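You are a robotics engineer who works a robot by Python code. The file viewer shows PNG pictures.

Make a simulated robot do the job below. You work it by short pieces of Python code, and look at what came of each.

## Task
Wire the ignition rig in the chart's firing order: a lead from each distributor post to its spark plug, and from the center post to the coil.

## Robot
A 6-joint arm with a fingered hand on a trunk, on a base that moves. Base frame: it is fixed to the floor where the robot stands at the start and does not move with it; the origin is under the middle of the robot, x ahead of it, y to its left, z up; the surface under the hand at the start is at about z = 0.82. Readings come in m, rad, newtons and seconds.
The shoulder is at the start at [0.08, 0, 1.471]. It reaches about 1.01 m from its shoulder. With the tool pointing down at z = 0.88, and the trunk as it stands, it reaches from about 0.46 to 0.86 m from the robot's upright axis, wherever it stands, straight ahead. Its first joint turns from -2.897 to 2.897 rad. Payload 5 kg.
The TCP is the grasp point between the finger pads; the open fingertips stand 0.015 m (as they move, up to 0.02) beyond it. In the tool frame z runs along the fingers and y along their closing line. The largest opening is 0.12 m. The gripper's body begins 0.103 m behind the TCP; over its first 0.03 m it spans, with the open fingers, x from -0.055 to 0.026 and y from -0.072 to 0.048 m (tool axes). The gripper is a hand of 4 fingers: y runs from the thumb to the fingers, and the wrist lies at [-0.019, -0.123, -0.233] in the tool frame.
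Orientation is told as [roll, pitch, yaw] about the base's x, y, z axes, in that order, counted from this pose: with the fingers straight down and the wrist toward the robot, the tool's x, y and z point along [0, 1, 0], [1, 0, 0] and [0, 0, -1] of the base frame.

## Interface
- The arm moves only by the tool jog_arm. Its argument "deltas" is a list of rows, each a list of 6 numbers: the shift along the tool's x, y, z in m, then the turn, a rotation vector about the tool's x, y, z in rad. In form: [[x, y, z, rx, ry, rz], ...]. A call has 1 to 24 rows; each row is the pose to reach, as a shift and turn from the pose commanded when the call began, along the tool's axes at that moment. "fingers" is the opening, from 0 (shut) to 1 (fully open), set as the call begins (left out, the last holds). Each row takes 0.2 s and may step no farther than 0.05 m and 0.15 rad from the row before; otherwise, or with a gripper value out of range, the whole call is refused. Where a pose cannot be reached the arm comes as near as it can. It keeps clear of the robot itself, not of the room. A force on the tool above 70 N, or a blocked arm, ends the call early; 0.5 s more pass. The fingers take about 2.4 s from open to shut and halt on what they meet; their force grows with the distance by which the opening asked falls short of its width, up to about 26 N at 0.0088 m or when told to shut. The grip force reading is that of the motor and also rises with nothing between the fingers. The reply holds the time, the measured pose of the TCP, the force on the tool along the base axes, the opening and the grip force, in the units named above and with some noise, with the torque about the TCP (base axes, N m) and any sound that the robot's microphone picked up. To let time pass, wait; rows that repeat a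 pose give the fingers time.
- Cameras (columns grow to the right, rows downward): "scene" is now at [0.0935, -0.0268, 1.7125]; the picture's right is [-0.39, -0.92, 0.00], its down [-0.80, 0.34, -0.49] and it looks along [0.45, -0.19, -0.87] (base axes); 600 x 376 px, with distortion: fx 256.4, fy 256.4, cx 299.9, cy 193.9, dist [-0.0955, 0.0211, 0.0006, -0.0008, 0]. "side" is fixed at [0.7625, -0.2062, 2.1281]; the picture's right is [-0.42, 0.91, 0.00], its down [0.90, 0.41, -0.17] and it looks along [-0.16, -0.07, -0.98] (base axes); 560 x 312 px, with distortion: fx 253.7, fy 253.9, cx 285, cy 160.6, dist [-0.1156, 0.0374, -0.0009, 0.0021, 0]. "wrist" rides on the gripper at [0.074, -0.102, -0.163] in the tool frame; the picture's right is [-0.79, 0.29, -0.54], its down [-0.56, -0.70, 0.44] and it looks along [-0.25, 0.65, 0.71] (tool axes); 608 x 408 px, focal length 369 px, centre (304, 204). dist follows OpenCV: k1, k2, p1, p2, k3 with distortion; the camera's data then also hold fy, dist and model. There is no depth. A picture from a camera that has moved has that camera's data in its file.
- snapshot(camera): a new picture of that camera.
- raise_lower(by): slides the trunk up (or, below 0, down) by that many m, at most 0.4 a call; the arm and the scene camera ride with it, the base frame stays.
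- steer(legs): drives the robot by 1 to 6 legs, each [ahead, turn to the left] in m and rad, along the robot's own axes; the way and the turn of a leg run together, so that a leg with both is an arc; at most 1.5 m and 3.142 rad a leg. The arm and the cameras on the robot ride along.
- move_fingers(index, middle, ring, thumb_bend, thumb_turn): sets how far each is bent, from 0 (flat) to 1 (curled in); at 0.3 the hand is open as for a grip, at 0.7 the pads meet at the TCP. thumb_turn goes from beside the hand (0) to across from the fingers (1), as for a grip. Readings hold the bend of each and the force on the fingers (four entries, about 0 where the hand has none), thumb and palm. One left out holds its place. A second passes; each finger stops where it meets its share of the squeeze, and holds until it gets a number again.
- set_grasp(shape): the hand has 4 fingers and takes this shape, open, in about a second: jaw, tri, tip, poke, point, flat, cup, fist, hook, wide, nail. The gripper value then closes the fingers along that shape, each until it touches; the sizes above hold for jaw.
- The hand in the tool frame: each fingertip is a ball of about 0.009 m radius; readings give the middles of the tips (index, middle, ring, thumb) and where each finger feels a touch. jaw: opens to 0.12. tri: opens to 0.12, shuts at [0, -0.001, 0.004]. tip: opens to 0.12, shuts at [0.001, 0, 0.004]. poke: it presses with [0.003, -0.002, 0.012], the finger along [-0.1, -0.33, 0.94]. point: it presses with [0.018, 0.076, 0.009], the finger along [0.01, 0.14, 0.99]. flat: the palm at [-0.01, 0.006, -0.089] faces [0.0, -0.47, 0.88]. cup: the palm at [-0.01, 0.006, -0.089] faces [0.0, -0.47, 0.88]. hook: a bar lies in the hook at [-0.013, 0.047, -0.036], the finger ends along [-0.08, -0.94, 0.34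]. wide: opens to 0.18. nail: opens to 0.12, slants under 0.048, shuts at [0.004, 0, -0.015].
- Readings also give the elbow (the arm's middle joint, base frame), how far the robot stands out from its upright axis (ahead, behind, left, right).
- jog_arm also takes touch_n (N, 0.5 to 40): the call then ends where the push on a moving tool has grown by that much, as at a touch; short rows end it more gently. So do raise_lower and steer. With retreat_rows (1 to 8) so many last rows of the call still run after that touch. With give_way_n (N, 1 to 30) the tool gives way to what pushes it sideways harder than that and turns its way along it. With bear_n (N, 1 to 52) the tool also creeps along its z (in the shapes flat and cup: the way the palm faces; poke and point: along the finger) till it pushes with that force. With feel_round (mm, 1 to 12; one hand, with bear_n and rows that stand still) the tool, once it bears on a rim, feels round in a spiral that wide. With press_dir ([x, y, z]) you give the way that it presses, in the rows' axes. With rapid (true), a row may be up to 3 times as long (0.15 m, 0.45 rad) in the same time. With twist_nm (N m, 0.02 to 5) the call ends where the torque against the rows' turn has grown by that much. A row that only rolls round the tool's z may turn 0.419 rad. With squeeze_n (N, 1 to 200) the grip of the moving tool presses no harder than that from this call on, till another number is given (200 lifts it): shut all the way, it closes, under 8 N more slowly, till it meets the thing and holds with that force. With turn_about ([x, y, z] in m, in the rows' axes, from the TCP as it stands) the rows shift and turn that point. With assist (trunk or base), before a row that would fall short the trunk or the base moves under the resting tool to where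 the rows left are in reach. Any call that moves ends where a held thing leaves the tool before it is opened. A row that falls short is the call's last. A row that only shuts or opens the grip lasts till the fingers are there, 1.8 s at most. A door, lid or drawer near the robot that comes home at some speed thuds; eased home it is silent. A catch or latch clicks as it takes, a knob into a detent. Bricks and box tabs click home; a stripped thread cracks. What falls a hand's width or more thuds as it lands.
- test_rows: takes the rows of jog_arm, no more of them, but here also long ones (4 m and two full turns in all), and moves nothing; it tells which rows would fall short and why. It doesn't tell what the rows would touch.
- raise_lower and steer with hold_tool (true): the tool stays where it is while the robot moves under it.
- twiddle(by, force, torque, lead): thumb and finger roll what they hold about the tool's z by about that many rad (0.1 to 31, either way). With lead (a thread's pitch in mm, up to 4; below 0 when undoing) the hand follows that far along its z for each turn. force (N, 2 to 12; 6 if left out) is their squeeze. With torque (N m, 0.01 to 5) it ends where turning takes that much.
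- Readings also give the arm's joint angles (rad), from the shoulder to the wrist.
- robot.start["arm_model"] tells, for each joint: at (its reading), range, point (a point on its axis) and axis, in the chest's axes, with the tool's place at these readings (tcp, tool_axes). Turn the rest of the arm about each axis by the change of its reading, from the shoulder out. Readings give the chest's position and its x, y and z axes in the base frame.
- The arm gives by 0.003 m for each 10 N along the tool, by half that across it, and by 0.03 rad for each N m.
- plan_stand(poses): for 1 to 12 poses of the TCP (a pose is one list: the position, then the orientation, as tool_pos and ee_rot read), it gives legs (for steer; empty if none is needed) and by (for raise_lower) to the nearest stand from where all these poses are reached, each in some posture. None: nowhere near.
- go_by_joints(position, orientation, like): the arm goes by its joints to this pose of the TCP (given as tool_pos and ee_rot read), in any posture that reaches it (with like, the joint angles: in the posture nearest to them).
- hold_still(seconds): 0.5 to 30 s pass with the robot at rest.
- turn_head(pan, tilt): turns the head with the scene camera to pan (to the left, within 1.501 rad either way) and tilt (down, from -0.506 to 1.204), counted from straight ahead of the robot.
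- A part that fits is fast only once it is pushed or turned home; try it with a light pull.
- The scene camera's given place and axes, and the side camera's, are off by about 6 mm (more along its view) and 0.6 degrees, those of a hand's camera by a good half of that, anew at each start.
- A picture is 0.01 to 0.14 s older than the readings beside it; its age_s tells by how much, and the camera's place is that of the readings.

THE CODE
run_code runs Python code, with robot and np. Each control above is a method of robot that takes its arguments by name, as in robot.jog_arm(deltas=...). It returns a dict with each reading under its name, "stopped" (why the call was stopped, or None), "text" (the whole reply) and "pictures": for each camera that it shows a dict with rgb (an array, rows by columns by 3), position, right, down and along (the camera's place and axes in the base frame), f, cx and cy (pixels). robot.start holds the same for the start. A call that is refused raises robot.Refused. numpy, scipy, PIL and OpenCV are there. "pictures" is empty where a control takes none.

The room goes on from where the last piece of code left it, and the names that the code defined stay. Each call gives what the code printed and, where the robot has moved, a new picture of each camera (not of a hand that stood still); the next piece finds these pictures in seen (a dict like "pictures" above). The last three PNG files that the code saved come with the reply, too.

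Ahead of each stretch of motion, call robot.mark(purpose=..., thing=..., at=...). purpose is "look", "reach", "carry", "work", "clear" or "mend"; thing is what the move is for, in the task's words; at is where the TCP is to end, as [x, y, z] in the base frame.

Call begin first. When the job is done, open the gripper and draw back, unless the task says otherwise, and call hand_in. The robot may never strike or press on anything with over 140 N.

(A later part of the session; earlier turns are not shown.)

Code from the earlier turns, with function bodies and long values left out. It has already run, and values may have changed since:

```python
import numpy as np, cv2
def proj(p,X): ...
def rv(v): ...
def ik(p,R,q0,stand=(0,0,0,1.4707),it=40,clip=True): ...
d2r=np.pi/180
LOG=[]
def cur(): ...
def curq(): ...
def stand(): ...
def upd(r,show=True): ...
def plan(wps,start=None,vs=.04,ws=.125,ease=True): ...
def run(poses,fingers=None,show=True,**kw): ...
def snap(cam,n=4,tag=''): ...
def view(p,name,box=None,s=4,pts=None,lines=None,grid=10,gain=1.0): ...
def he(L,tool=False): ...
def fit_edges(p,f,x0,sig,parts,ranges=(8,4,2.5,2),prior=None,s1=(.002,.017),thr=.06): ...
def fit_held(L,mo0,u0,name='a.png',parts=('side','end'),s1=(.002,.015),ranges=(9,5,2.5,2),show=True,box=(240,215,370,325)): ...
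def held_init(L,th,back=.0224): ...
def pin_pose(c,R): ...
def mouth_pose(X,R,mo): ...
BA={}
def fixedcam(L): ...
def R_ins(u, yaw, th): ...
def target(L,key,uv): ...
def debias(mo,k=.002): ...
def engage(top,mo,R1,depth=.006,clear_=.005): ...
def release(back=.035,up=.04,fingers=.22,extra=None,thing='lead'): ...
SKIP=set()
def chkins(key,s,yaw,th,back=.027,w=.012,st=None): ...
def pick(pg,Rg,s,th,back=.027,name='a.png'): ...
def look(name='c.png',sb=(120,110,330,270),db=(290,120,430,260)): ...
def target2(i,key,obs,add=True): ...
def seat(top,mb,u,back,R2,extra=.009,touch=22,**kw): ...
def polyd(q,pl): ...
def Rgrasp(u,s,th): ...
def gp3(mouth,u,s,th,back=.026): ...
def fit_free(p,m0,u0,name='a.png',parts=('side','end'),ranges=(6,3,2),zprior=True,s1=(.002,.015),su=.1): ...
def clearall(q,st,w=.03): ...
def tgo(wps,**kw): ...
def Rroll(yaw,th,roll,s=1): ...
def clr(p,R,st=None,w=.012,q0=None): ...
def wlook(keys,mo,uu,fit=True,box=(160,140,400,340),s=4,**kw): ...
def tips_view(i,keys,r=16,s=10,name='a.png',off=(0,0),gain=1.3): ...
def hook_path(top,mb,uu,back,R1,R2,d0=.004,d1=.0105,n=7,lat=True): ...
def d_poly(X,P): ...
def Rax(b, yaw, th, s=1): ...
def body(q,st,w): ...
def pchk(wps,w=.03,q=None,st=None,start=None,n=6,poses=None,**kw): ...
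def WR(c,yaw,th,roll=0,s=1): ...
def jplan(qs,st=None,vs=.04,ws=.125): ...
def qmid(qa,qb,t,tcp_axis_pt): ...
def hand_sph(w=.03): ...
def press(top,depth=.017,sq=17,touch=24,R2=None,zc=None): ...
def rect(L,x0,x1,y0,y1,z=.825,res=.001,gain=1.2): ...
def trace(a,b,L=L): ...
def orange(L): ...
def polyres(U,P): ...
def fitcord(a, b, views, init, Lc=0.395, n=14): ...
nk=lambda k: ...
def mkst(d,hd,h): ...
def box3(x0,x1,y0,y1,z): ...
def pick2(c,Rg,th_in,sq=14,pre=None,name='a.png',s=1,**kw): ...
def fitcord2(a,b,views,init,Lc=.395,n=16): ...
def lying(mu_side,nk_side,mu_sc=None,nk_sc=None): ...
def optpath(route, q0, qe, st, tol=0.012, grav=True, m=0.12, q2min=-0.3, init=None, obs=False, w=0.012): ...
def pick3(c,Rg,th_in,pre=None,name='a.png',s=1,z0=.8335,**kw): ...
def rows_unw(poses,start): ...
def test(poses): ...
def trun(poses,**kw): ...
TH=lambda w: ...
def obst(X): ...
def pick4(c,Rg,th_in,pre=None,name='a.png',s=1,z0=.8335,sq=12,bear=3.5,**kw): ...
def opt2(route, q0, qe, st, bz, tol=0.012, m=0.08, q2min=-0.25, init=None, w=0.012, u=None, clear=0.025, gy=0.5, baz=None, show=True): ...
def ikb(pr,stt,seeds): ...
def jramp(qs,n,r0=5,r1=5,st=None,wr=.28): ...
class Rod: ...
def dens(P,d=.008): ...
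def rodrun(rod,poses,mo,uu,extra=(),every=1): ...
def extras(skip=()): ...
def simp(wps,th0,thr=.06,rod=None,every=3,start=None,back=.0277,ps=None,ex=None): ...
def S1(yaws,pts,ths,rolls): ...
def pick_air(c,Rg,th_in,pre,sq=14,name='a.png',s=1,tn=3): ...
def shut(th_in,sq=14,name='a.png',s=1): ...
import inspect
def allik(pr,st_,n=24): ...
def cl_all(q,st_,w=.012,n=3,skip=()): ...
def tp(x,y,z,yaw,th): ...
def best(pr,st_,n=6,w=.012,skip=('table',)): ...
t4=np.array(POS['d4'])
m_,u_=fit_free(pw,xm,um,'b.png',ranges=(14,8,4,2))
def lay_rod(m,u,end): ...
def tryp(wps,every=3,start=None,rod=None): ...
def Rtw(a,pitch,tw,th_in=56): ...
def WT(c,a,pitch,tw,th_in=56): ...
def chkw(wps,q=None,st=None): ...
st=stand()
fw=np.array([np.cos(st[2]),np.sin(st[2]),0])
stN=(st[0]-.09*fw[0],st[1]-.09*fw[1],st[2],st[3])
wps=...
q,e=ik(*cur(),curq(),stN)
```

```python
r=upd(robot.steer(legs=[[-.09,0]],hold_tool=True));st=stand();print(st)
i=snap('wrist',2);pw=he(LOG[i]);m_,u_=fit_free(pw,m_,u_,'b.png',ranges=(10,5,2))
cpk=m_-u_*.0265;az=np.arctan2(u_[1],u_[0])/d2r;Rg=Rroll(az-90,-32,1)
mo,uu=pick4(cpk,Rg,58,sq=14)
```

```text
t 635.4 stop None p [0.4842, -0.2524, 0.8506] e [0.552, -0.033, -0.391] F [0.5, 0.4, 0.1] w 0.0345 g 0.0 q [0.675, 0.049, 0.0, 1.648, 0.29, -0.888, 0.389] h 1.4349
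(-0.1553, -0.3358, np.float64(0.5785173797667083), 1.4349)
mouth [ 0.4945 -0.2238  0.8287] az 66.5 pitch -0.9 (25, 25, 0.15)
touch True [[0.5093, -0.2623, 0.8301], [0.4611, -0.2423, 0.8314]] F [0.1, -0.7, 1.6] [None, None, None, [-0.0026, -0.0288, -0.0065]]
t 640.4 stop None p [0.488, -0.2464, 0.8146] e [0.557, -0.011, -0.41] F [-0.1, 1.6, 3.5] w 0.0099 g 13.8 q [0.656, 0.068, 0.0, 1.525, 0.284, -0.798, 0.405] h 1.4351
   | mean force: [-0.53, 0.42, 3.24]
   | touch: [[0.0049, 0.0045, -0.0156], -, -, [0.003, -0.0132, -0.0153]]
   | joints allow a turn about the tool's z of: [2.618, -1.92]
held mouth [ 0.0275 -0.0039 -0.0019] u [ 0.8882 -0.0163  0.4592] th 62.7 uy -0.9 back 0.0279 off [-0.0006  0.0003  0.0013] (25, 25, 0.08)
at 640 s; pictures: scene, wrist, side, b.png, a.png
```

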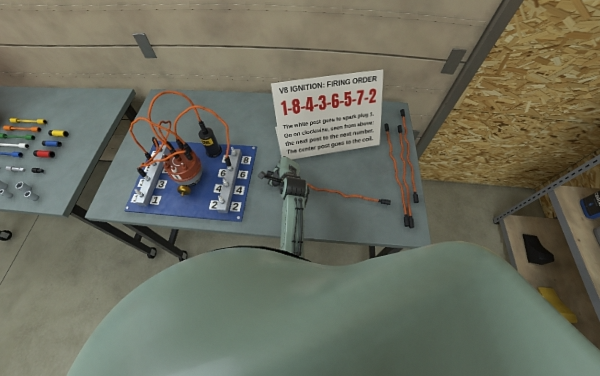

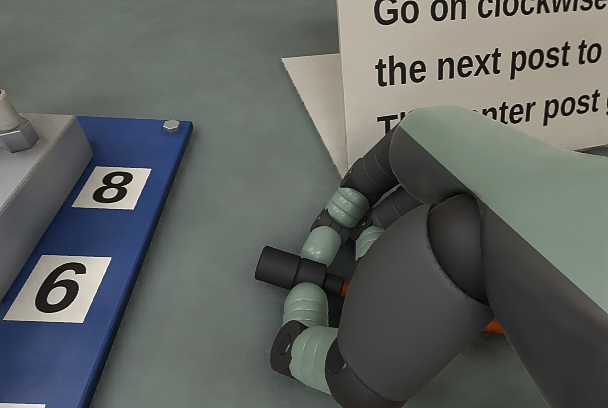

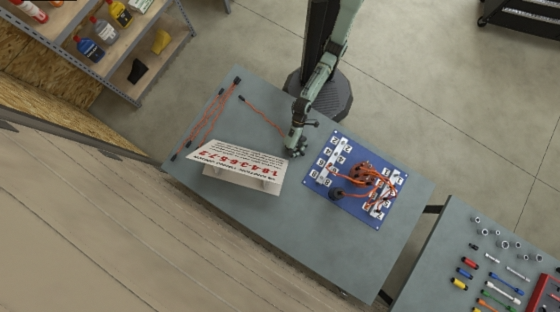

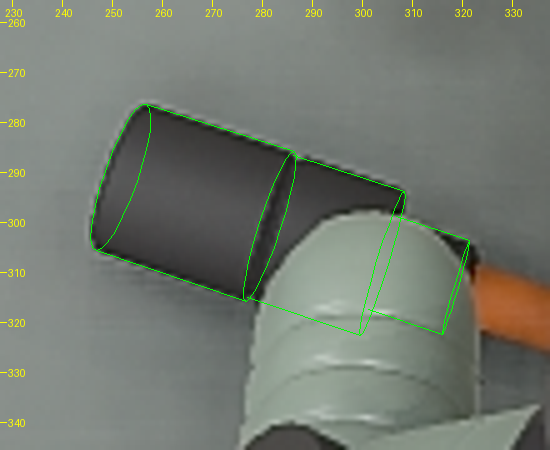

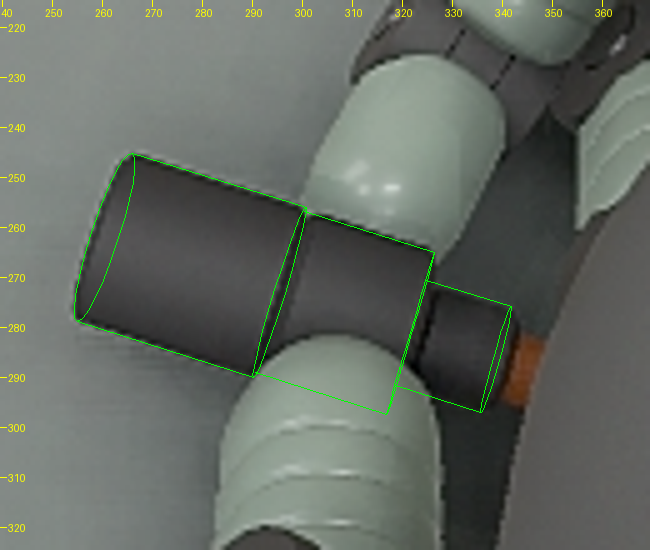

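```python
p,R=cur()
robot.mark(purpose='carry',thing='lead 4 to its distributor post',at=(t4+[0,0,.01]).tolist())
r=run([(p+[0,0,z],R) for z in (.005,.012,.02)])
r=upd(robot.jog_arm(deltas=[[0]*6]*2,fingers=0,squeeze_n=22))
i=snap('wrist',1);mo,uu,_=fit_held(LOG[i],mo,uu,'a.png')
```

```text
t 641.4 stop None p [0.4884, -0.2454, 0.8346] e [0.557, -0.011, -0.409] F [0.8, -0.2, -0.1] w 0.0094 g 6.4 q [0.656, 0.066, 0.0, 1.587, 0.269, -0.853, 0.428] h 1.4351
   | touch: [[0.0053, 0.0049, -0.0149], -, -, [0.0034, -0.0116, -0.0161]]
   | joints allow a turn about the tool's z of: [2.793, -2.094]
t 641.9 stop None p [0.4885, -0.2455, 0.8345] e [0.557, -0.011, -0.409] F [-0.6, -0.2, 0.1] w 0.0096 g 9.8 q [0.656, 0.066, 0.0, 1.587, 0.271, -0.853, 0.428] h 1.4351
   | mean force: [-0.05, 0.22, -0.26]
   | touch: [[0.0052, 0.0055, -0.0152], -, -, [0.0028, -0.0108, -0.0157]]
   | joints allow a turn about the tool's z of: [2.793, -2.094]
held mouth [ 0.0273 -0.0041 -0.0013] u [ 0.9068 -0.0393  0.4197] th 65.2 uy -2.3 back 0.0275 off [-0.0012  0.0003  0.0027] (25, 25, 0.08)
at 642 s; pictures: scene, wrist, side, a.png
```

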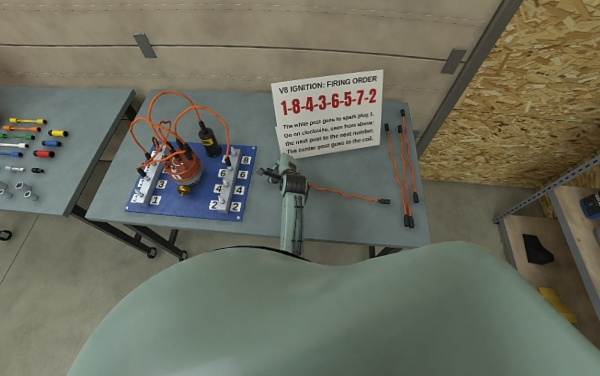

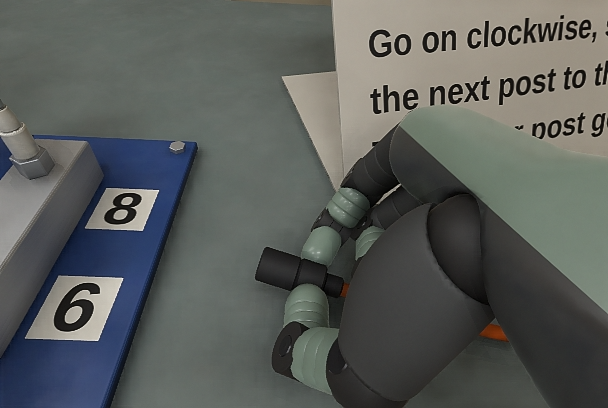

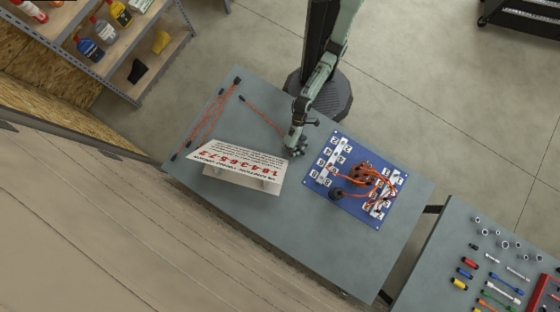

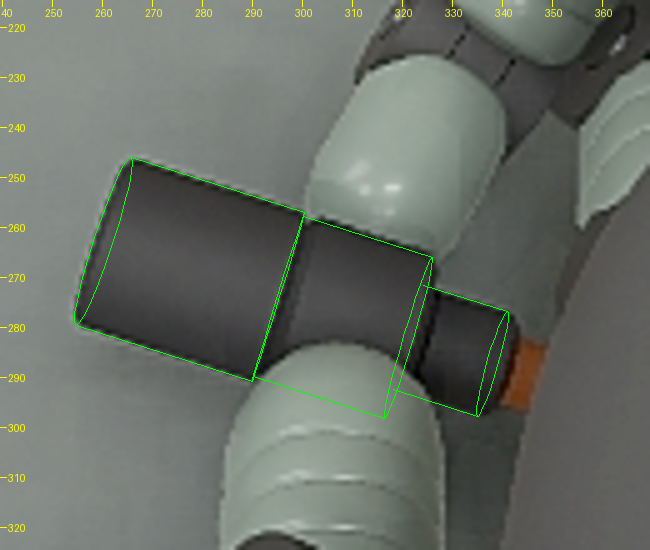

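```python
r=upd(robot.hold_still(seconds=.6))
i=snap('wrist',1);mo,uu,_=fit_held(LOG[i],mo,uu,None);print(r['text'])
```

```text
t 642.5 stop None p [0.4885, -0.2455, 0.8346] e [0.557, -0.011, -0.409] F [-0.8, -0.1, -0.1] w 0.0095 g 10.0 q [0.656, 0.066, 0.0, 1.587, 0.271, -0.853, 0.428] h 1.4351
   | mean force: [-0.4, -0.19, 0.1]
   | touch: [[0.0052, 0.0043, -0.0151], -, -, [0.0027, -0.0106, -0.0161]]
held mouth [ 0.0274 -0.0043 -0.0015] u [ 0.9076 -0.0463  0.4172] th 65.3 uy -2.7 back 0.0275 off [-0.0012  0.0002  0.0026] (25, 25, 0.08)
t: 642.5
tool_pos: [0.4885, -0.2455, 0.8346]
ee_rot: [0.557, -0.011, -0.409]
wrist_force: [-0.8, -0.1, -0.1]
mean force: [-0.4, -0.19, 0.1]
ft_torque: [0.0, -0.01, 0.0]
gripper_width: 0.0095
grasp_force: 10.0
shape: nail
bend: [0.74, 1.0, 1.0, 0.48, 1.0]
finger forces: [9.4, 0.0, 0.0, 0.0, 9.4, 0.1]
fingertips: [[0.0053, 0.0125, -0.0143], [-0.0108, -0.0029, -0.069], [-0.0327, -0.0038, -0.0774], [0.0019, -0.019, -0.0169]]
touch: [[0.0052, 0.0043, -0.0151], -, -, [0.0027, -0.0106, -0.0161]]
joint angles: [0.656, 0.066, 0.0, 1.587, 0.271, -0.853, 0.428]
elbow: [-0.0225, -0.2981, 1.0303]
trunk travel left (down, up): [-0.714, 0.126]
robot x, y, heading: [-0.1531, -0.3373, 0.574]
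stands out: [0.618, 0.296, 0.338, 0.367]
chest position: [-0.1547, -0.3365, 1.4351]
chest axes: [[0.8375, 0.5465, 0.0], [-0.5465, 0.8375, 0.0001], [0.0001, -0.0001, 1.0]]
head pan, tilt: [-0.62, 1.079]
at 643 s; pictures: scene, wrist, side
```

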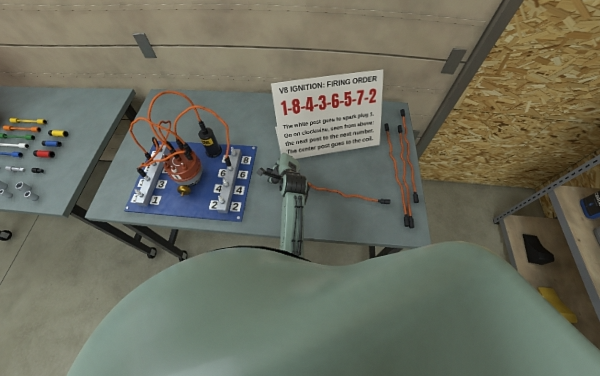

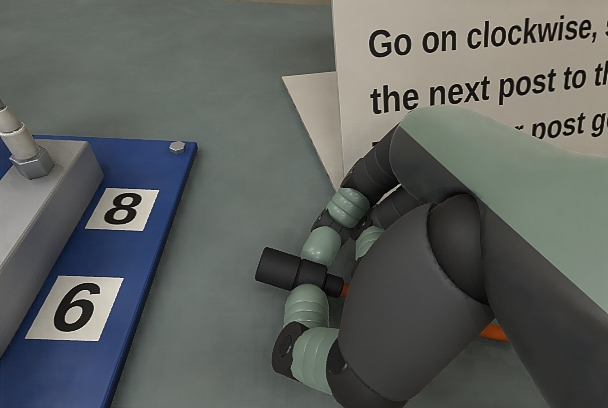

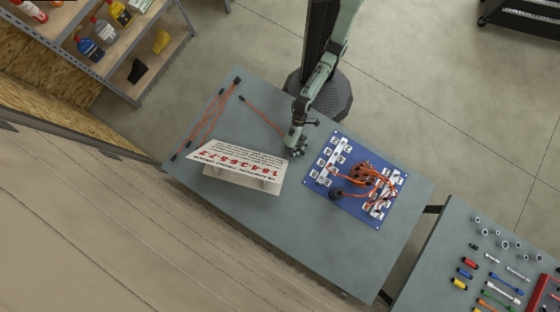

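```python
r=upd(robot.jog_arm(deltas=[[0]*6]*2,fingers=0,squeeze_n=34))
i=snap('wrist',1);mo,uu,_=fit_held(LOG[i],mo,uu,None);print(r['finger forces'],r['fingertips'])
```

```text
t 643.0 stop None p [0.4885, -0.2455, 0.8345] e [0.557, -0.011, -0.409] F [0.2, -0.5, -0.3] w 0.0084 g 11.6 q [0.656, 0.066, 0.0, 1.587, 0.271, -0.853, 0.428] h 1.4351
   | mean force: [-0.44, -0.4, -0.24]
   | touch: [[0.0048, 0.0049, -0.0149], -, -, [0.0042, -0.0111, -0.0166]]
   | joints allow a turn about the tool's z of: [2.793, -2.094]
held mouth [ 0.028  -0.0048 -0.0015] u [ 0.9126 -0.066   0.4034] th 66.2 uy -3.8 back 0.0275 off [-0.0014  0.0001  0.0031] (25, 25, 0.06)
[10.9, 0.0, 0.0, 0.0, 10.9, 0.0] [[0.0058, 0.0115, -0.0143], [-0.0108, -0.0029, -0.069], [-0.0327, -0.0038, -0.0774], [0.0028, -0.0178, -0.0172]]
at 643 s; pictures: scene, wrist, side
```

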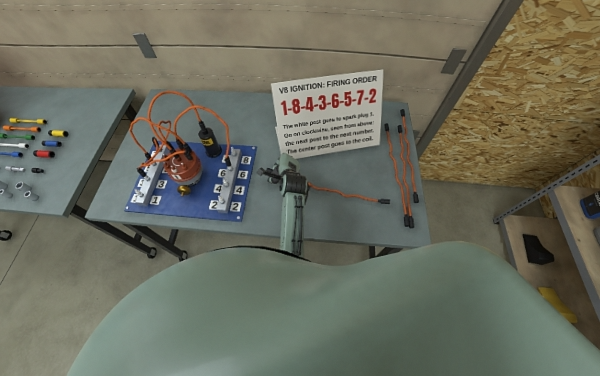

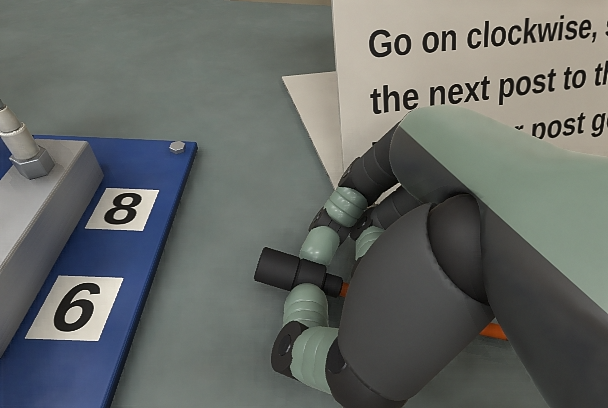

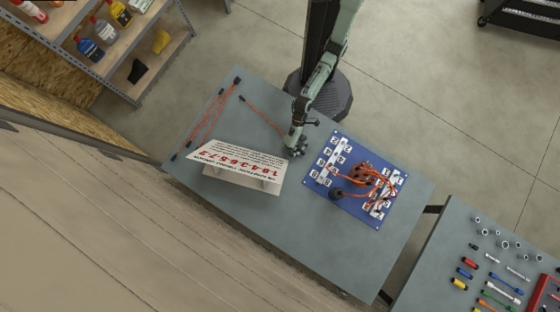

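```python
wps=[WT([.478,-.24,.88],67,-4,10,62),WT([.46,-.205,.945],70,0,36,63),WT([.44,-.125,1.018],73,22,60,65),WT([.428,-.02,1.063],75,47,71,66),WT([.435,.085,1.072],73,66,77,67),WT([.476,.117,1.036],72,74,78,68)]
Q=[curq()]+chkw(wps)
ps=jramp(Q,22,r0=2,r1=4,wr=.2);pchk(None,poses=ps,w=.012)
r=trun(ps)
i,mo,uu=wlook(['d4','d8','d1','d2','d3'],mo,uu,ranges=(16,8,4,2))
i1,i2=look('c.png',sb=(110,80,330,240),db=(260,90,420,230))
```

```text
[ 0.61 -0.01  1.7   0.19 -0.73  0.45] 0.0 yaw -24 gy 0.17 [('table', (49, 25)), ('chart', (57, 0)), ('chartback', (61, 1))]
[ 0.44 -0.15  1.83 -0.33 -0.34  0.72] 0.0 yaw -20 gy 0.59 [('table', (99, 3)), ('board', (101, 3)), ('p4', (108, 3))]
[ 0.15 -0.17  1.92 -1.15 -0.37  0.97] 0.0 yaw 16 gy 0.80 [('p6', (73, 24)), ('cC', (75, 24)), ('p4', (91, 3))]
[-0.09 -0.04  1.97 -0.93 -0.57  0.24] 0.0 yaw 50 gy 0.64 [('d7', (49, 24)), ('cD', (71, 24)), ('cH', (72, 0))]
[-0.28  0.18  1.79 -0.94 -0.79 -0.1 ] 0.0 yaw 59 gy 0.40 [('cB', (37, 24)), ('dc', (38, 24)), ('cH', (52, 22))]
[-0.28  0.32  1.53 -1.   -0.77 -0.11] 0.0 yaw 60 gy 0.27 [('cB', (11, 25)), ('dc', (17, 19)), ('cD', (19, 19))]
max step 0.03 0.148
rows 22 bad [] marg 0.6 jump 0.22 q2min -0.17 [('cB', (11, 25, 21)), ('dc', (17, 19, 21)), ('cD', (19, 19, 21)), ('table', (27, 22, 0)), ('d3', (30, 24, 21)), ('cH', (33, 22, 19))] qend [-0.28  0.32  1.53 -1.   -0.77 -0.11]
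t 647.9 stop None p [0.4909, 0.1117, 1.0342] e [-1.131, -0.281, 1.034] F [-1.0, 0.4, -0.9] w 0.0078 g 11.7 q [-0.276, 0.314, 0.0, 1.527, -1.016, -0.766, -0.098] h 1.4351
   | touch: [[0.0054, 0.0058, -0.0139], -, -, [0.004, -0.0115, -0.0162]]
   | joints allow a turn about the tool's z of: [1.396, -2.443]
held mouth [ 0.0294 -0.001  -0.0037] u [0.9396 0.0831 0.3321] th 70.5 uy 4.8 back 0.0274 off [-0.001   0.0002  0.0028] (25, 25, 0.1)
{'d4': (208.5, 257.7), 'd8': (195.9, 276.5), 'd1': (176.8, 359.7), 'd2': (168.3, 447.3), 'd3': (210.9, 288.3)}
at 650 s; pictures: scene, wrist, side, b.png, a.png, c.png
```

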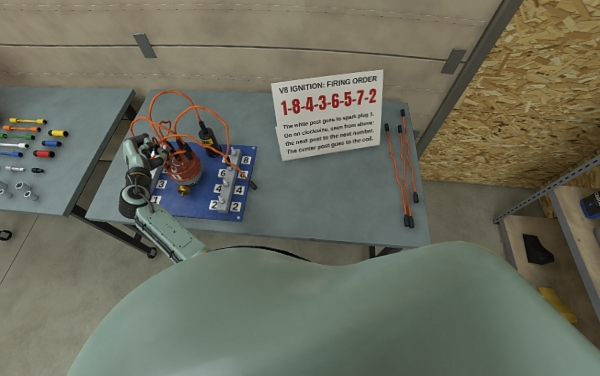

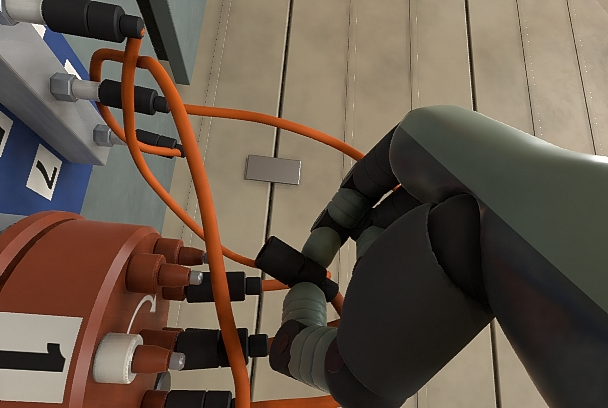

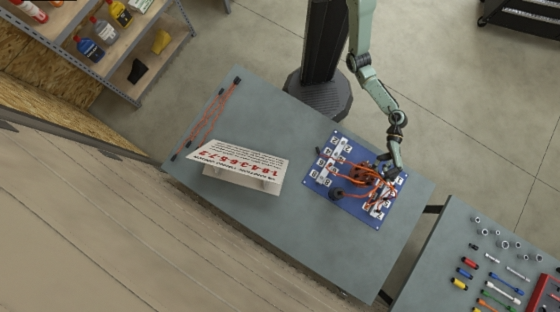

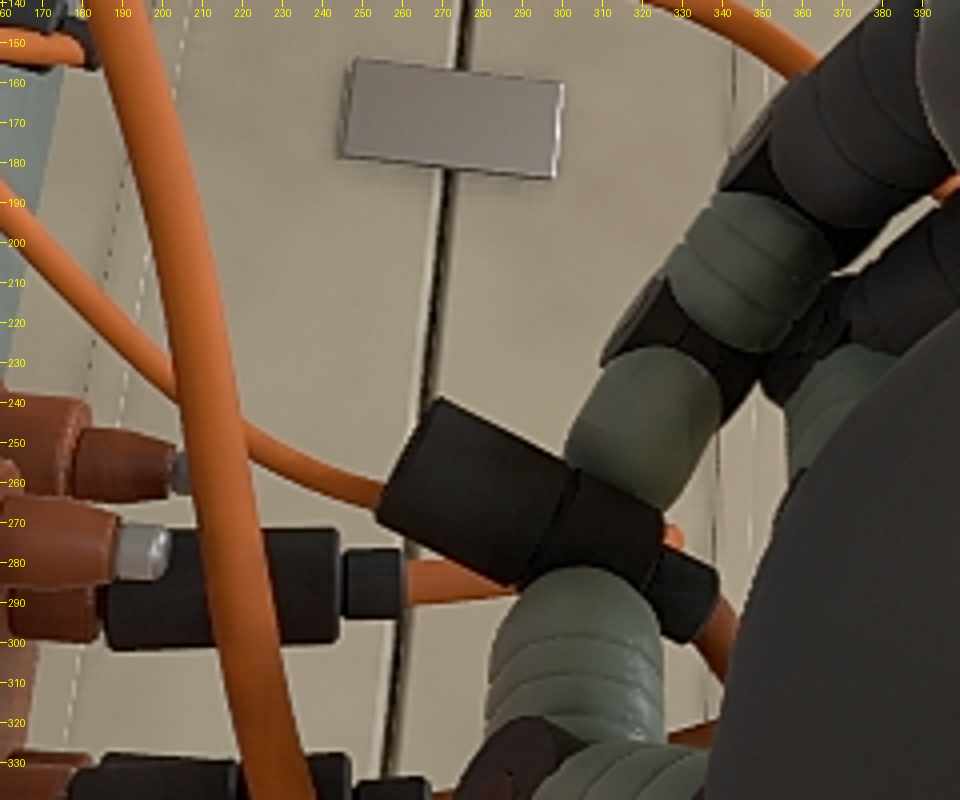

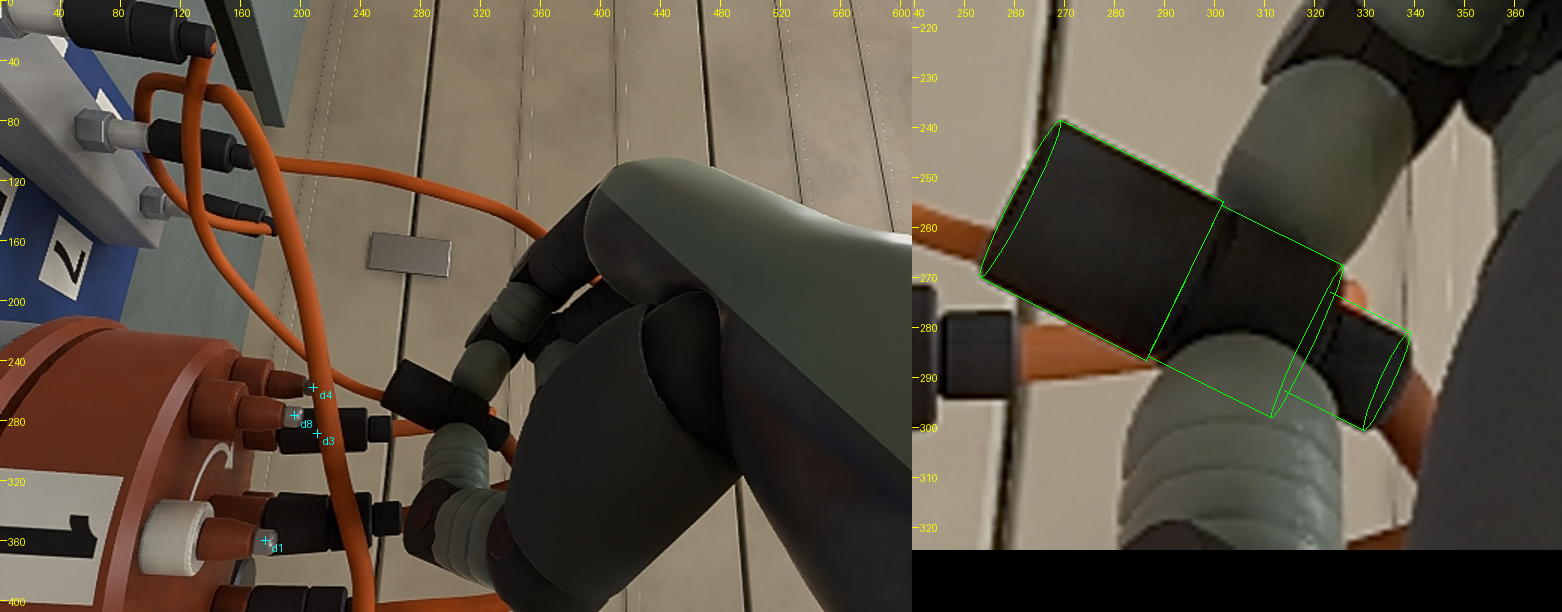

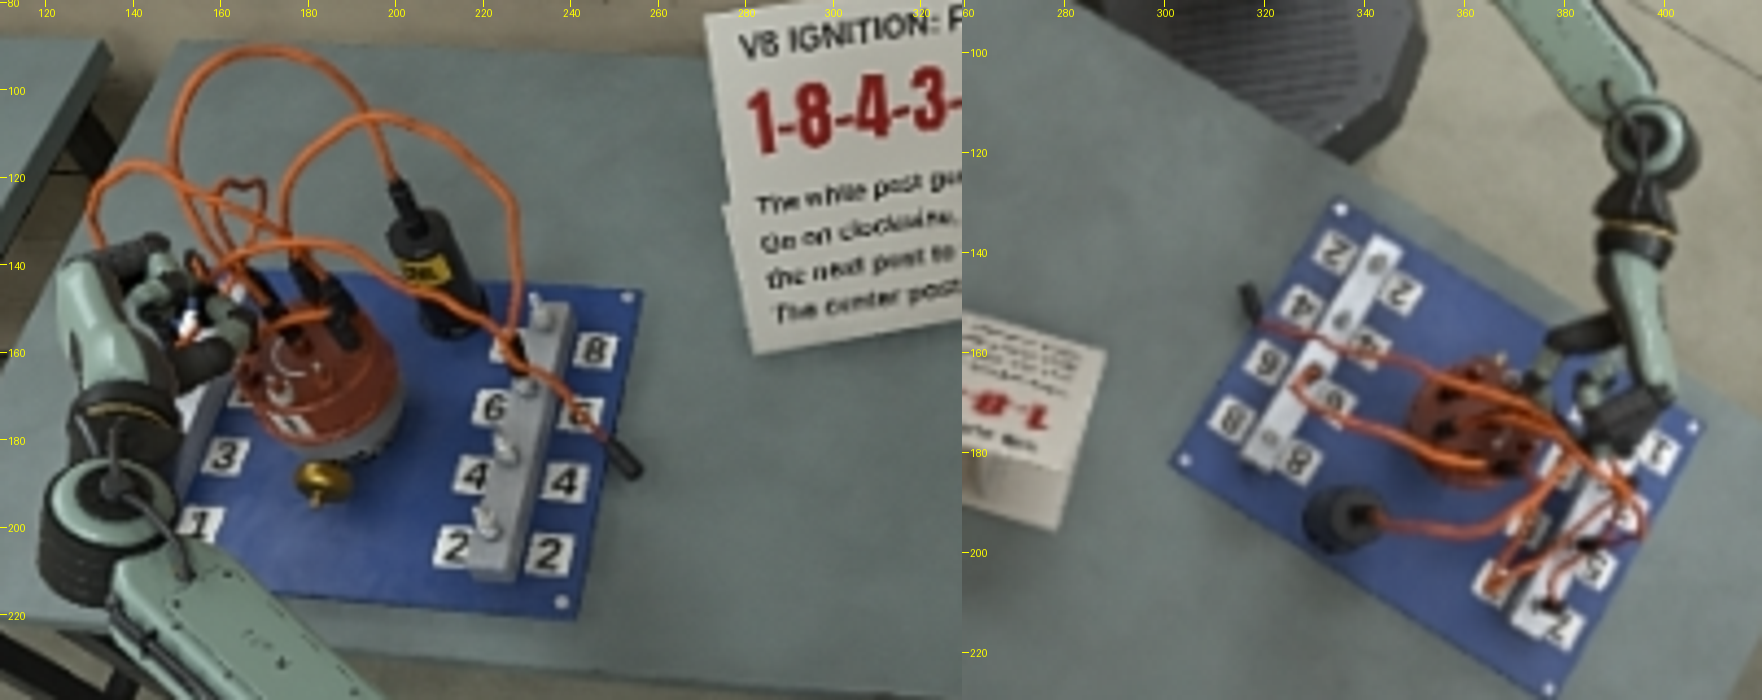

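```python
tips_view(i,['d4','d8','d1'],r=22,s=11,name='b.png',off=(-6,0))
pw=he(LOG[i]);P=BA['he']['P']
for k in ('d4','d8','d1'): print(k,[proj(pw,P[k]+[0,0,z])[0].round(1).tolist() for z in (.0025,0,-.0035)])
p,R=cur();print(p+R@mo,R@uu,t4)
```

```text
d4 [[213.3, 258.2], [208.5, 257.7], [201.8, 257.1]]
d8 [[201.7, 277.1], [195.9, 276.5], [187.7, 275.8]]
d1 [[183.6, 360.1], [176.8, 359.7], [167.2, 359.1]]
[0.4803 0.125  1.0099] [ 0.0959  0.3559 -0.9296] [0.4892 0.1207 0.9849]
at 650 s; pictures: b.png
```

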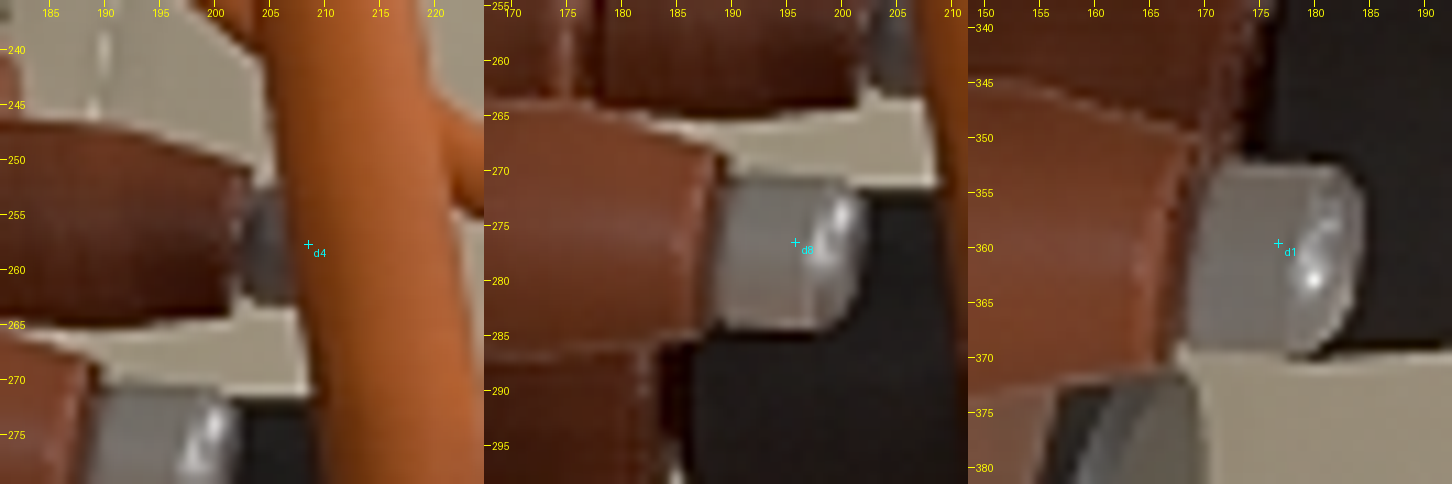

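```python
top=target2(i,'d4',{'d4':(208.4,258.1),'d8':(195.6,277.7),'d1':(176.7,361.1)});print(top)
SKIP.add('d4');p,R1=cur();mb=debias(mo,.0012)
R2=Rroll(59,66,0)
A,B=hook_path(top,mb,uu,.0274,R1,R2,n=4)
ps=plan([mouth_pose(top+[-.001,-.003,.014],R1,mb)],vs=.008,ws=.06,ease=False);ps+=A+B
pchk(None,poses=ps,w=.012)
robot.mark(purpose='work',thing='lead 4 boot onto its distributor post',at=(ps[-1][0]-[0,0,.008]).tolist())
r=trun(ps,touch_n=8)
i=snap('wrist',1);view(LOG[i]['p'],'a.png',(180,170,380,350),5,gain=1.6)
```

```text
pnp res 0.3 shift [-0.0004 -0.0002  0.    ]
[0.4888 0.1205 0.9849]
tilt 22 az -105
rows 11 bad [] marg 1.06 jump 0.1 q2min 0.31 [('cD', (-9, 19, 6)), ('dc', (3, 19, 4)), ('cB', (4, 25, 1)), ('d1', (8, 21, 6)), ('d8', (15, 19, 10)), ('d3', (17, 24, 6))] qend [-0.28  0.41  1.37 -0.92 -0.89 -0.34]
t 653.2 stop stopped in row 8: the force on the tool changed by as much as was asked; the commanded pose now lies on the row's line, as far along as the tool got p [0.5004, 0.1082, 1.0088] e [-1.134, -0.286, 1.036] F [-0.7, -1.2, 0.9] w 0.0067 g 24.5 q [-0.257, 0.314, 0.0, 1.447, -1.079, -0.709, -0.009] h 1.435
   | touch: [[0.0037, 0.0068, -0.0136], -, -, [0.002, -0.0098, -0.017]]
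   | joints allow a turn about the tool's z of: [1.222, -2.269]
   | stopped in row 8: the force on the tool changed by as much as was asked; the commanded pose now lies on the row's line, as far along as the tool got
at 653 s; pictures: scene, wrist, side, a.png
```

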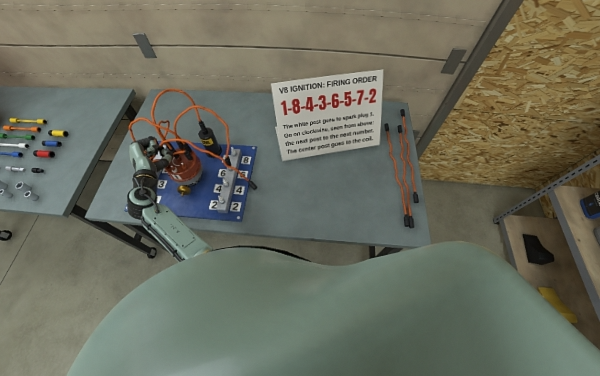

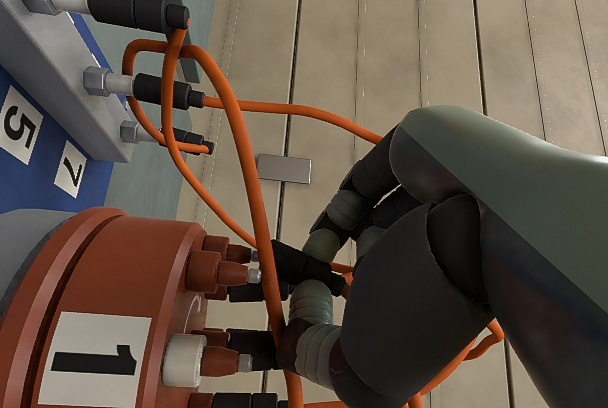

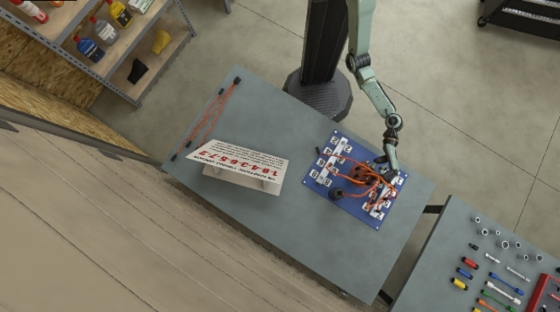

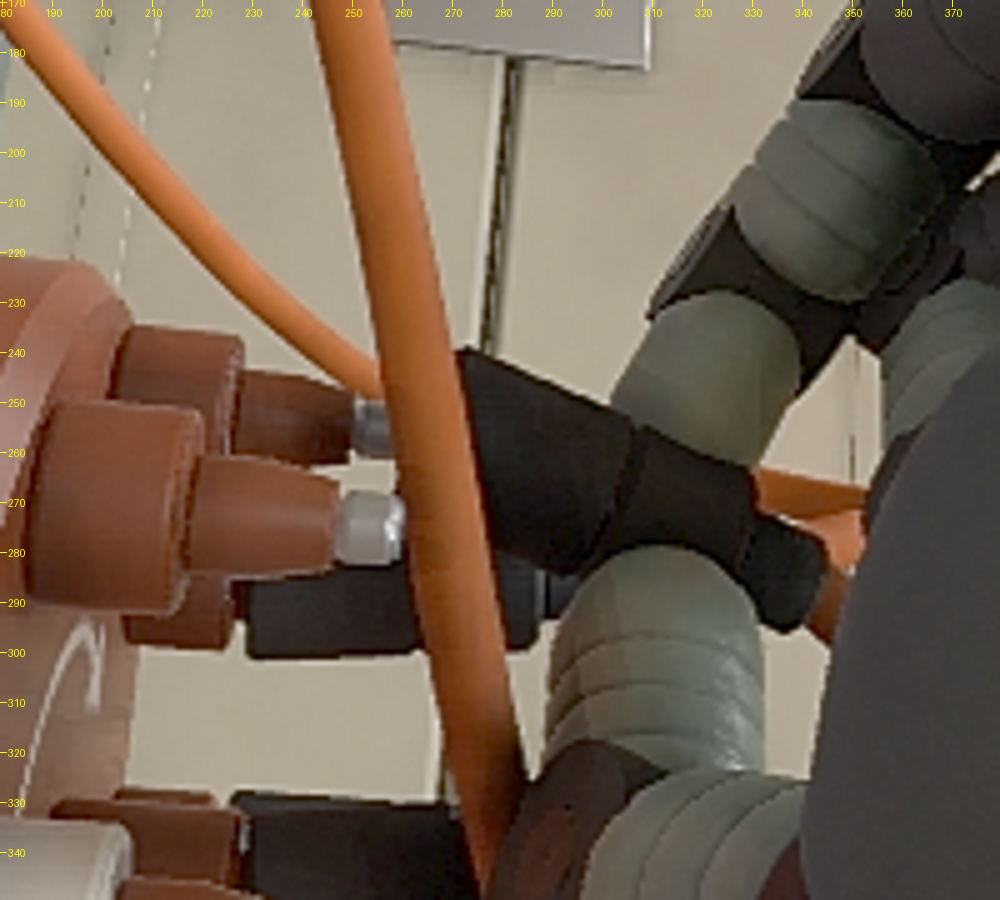

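```python
i=snap('wrist',4)
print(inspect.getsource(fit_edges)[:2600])
for th0 in (62,72,84):
    m2,u2,im=fit_held(LOG[i],*held_init(LOG[i],th0*d2r,.0255),None,ranges=(10,5,2.5,2))
    p,R=cur();print('   mouth-top',p+R@m2-top,'axis',R@u2)
im.save('a.png');print('old',p+R@mo-top)
view(LOG[i]['p'],'b.png',(235,220,355,310),10,gain=3.2)
```

```text
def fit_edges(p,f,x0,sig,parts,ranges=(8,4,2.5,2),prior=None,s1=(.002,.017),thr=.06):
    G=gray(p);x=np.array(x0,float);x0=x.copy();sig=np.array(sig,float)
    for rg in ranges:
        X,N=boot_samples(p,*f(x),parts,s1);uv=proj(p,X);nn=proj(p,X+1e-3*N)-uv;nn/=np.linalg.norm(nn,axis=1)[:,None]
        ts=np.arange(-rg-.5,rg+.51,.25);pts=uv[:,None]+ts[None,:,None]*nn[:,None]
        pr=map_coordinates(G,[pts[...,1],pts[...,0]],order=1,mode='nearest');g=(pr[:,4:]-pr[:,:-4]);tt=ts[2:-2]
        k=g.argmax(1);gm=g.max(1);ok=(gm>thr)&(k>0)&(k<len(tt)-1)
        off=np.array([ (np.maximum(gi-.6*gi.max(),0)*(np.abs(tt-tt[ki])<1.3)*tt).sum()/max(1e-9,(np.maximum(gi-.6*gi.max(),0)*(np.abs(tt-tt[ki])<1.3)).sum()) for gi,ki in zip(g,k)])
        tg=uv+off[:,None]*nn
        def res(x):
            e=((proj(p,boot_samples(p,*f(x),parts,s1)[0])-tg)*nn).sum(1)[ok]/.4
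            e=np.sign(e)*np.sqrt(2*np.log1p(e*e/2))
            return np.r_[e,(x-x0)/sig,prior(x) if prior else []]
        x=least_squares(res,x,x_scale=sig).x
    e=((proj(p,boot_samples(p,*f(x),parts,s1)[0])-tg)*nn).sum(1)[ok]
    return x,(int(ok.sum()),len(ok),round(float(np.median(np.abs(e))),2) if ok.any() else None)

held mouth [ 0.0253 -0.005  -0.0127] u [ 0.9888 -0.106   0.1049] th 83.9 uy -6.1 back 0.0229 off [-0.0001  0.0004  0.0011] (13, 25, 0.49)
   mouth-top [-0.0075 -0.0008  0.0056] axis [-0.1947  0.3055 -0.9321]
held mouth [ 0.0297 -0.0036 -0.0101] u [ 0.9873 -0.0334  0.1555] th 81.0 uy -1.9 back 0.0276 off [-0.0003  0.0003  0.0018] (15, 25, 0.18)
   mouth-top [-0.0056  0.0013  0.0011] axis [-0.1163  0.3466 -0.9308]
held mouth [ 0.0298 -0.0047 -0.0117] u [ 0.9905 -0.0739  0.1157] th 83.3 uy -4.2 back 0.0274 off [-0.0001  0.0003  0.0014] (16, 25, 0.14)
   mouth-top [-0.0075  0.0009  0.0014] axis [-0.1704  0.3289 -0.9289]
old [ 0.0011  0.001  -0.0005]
at 656 s; pictures: a.png, b.png
```

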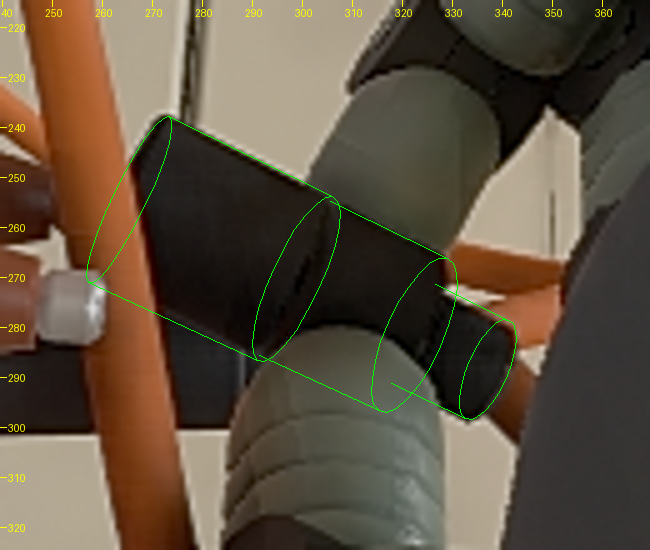

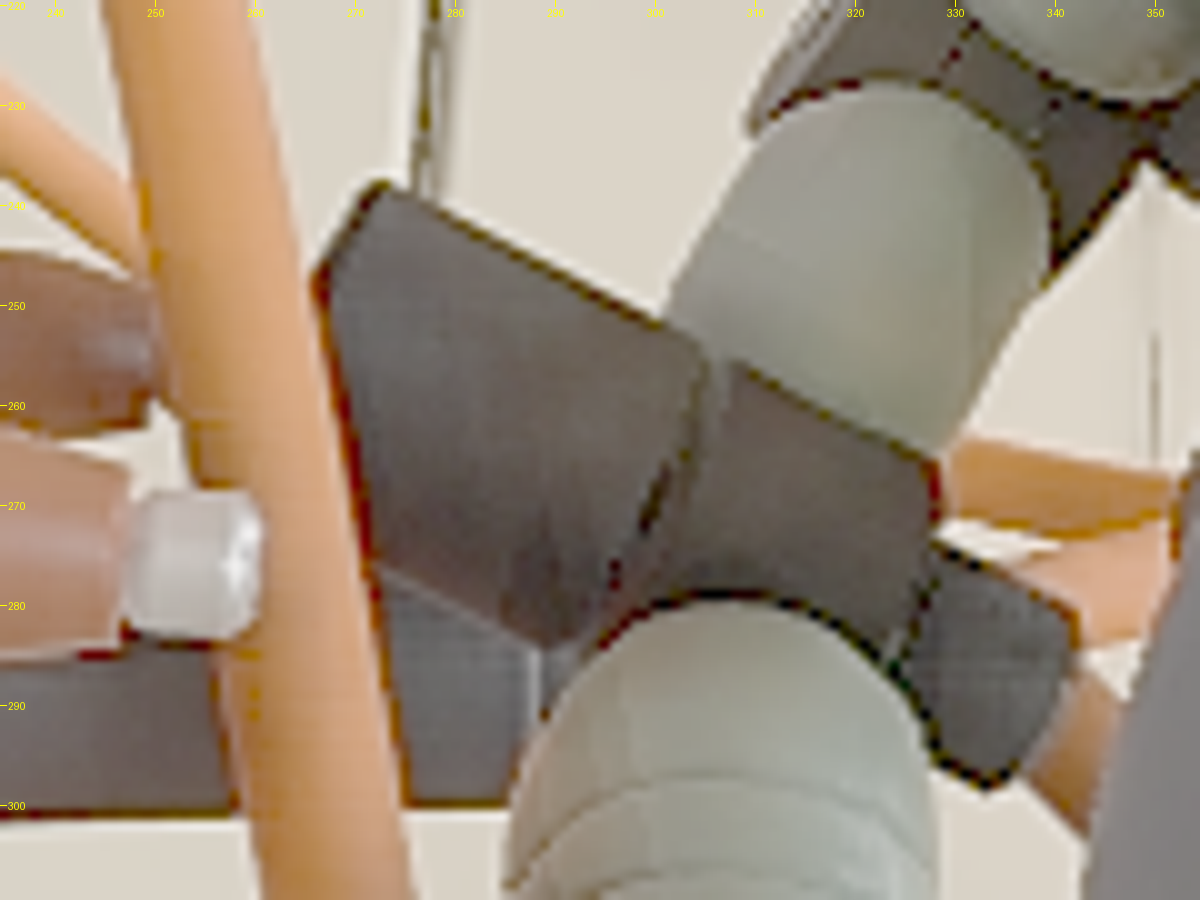

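```python
mo,uu=m2,u2;p,R=cur()
R1=Rroll(59,72,12);print(R1@uu)
ps=plan([(p+[0,0,.006],R),mouth_pose(top+[0,-.001,.012],R1,mo)],vs=.005,ws=.05,ease=False);pchk(None,poses=ps,w=.012)
robot.mark(purpose='mend',thing='lead 4 boot: centre it over its post',at=ps[-1][0].tolist())
r=trun(ps,touch_n=6)
i=snap('wrist',2);mo,uu,im=fit_held(LOG[i],mo,uu,'a.png');p,R=cur();print('mouth-top',p+R@mo-top,'axis',R@uu)
pw=he(LOG[i]);view(LOG[i]['p'],'b.png',(195,200,375,380),5,gain=2,grid=10,pts={k:proj(pw,P[k])[0] for k in ('d4','d8','d1')})
```

```text
[-0.1006  0.2133 -0.9718]
rows 5 bad [] marg 1.11 jump 0.04 q2min 0.32 [('cD', (-3, 3, 0)), ('cB', (4, 19, 4)), ('dc', (5, 19, 0)), ('d1', (16, 21, 0)), ('d3', (17, 24, 4)), ('cA', (18, 24, 4))] qend [-0.28  0.35  1.38 -1.21 -0.76 -0.02]
t 657.8 stop None p [0.5061, 0.1092, 1.0226] e [-1.253, -0.205, 1.035] F [0.1, 0.4, -1.3] w 0.0049 g 11.5 q [-0.279, 0.349, 0.0, 1.398, -1.19, -0.752, -0.044] h 1.4351
   | touch: [[0.0055, 0.0064, -0.0133], -, -, [0.0031, -0.0096, -0.0161]]
   | joints allow a turn about the tool's z of: [1.047, -2.094]
held mouth [ 0.0303 -0.0034 -0.0096] u [ 0.9896 -0.0259  0.1416] th 81.9 uy -1.5 back 0.0259 off [-0.0002  0.0003  0.0014] (19, 25, 0.14)
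mouth-top [ 0.0023 -0.0002  0.0118] axis [-0.0609  0.2397 -0.9689]
at 658 s; pictures: scene, wrist, side, a.png, b.png
```

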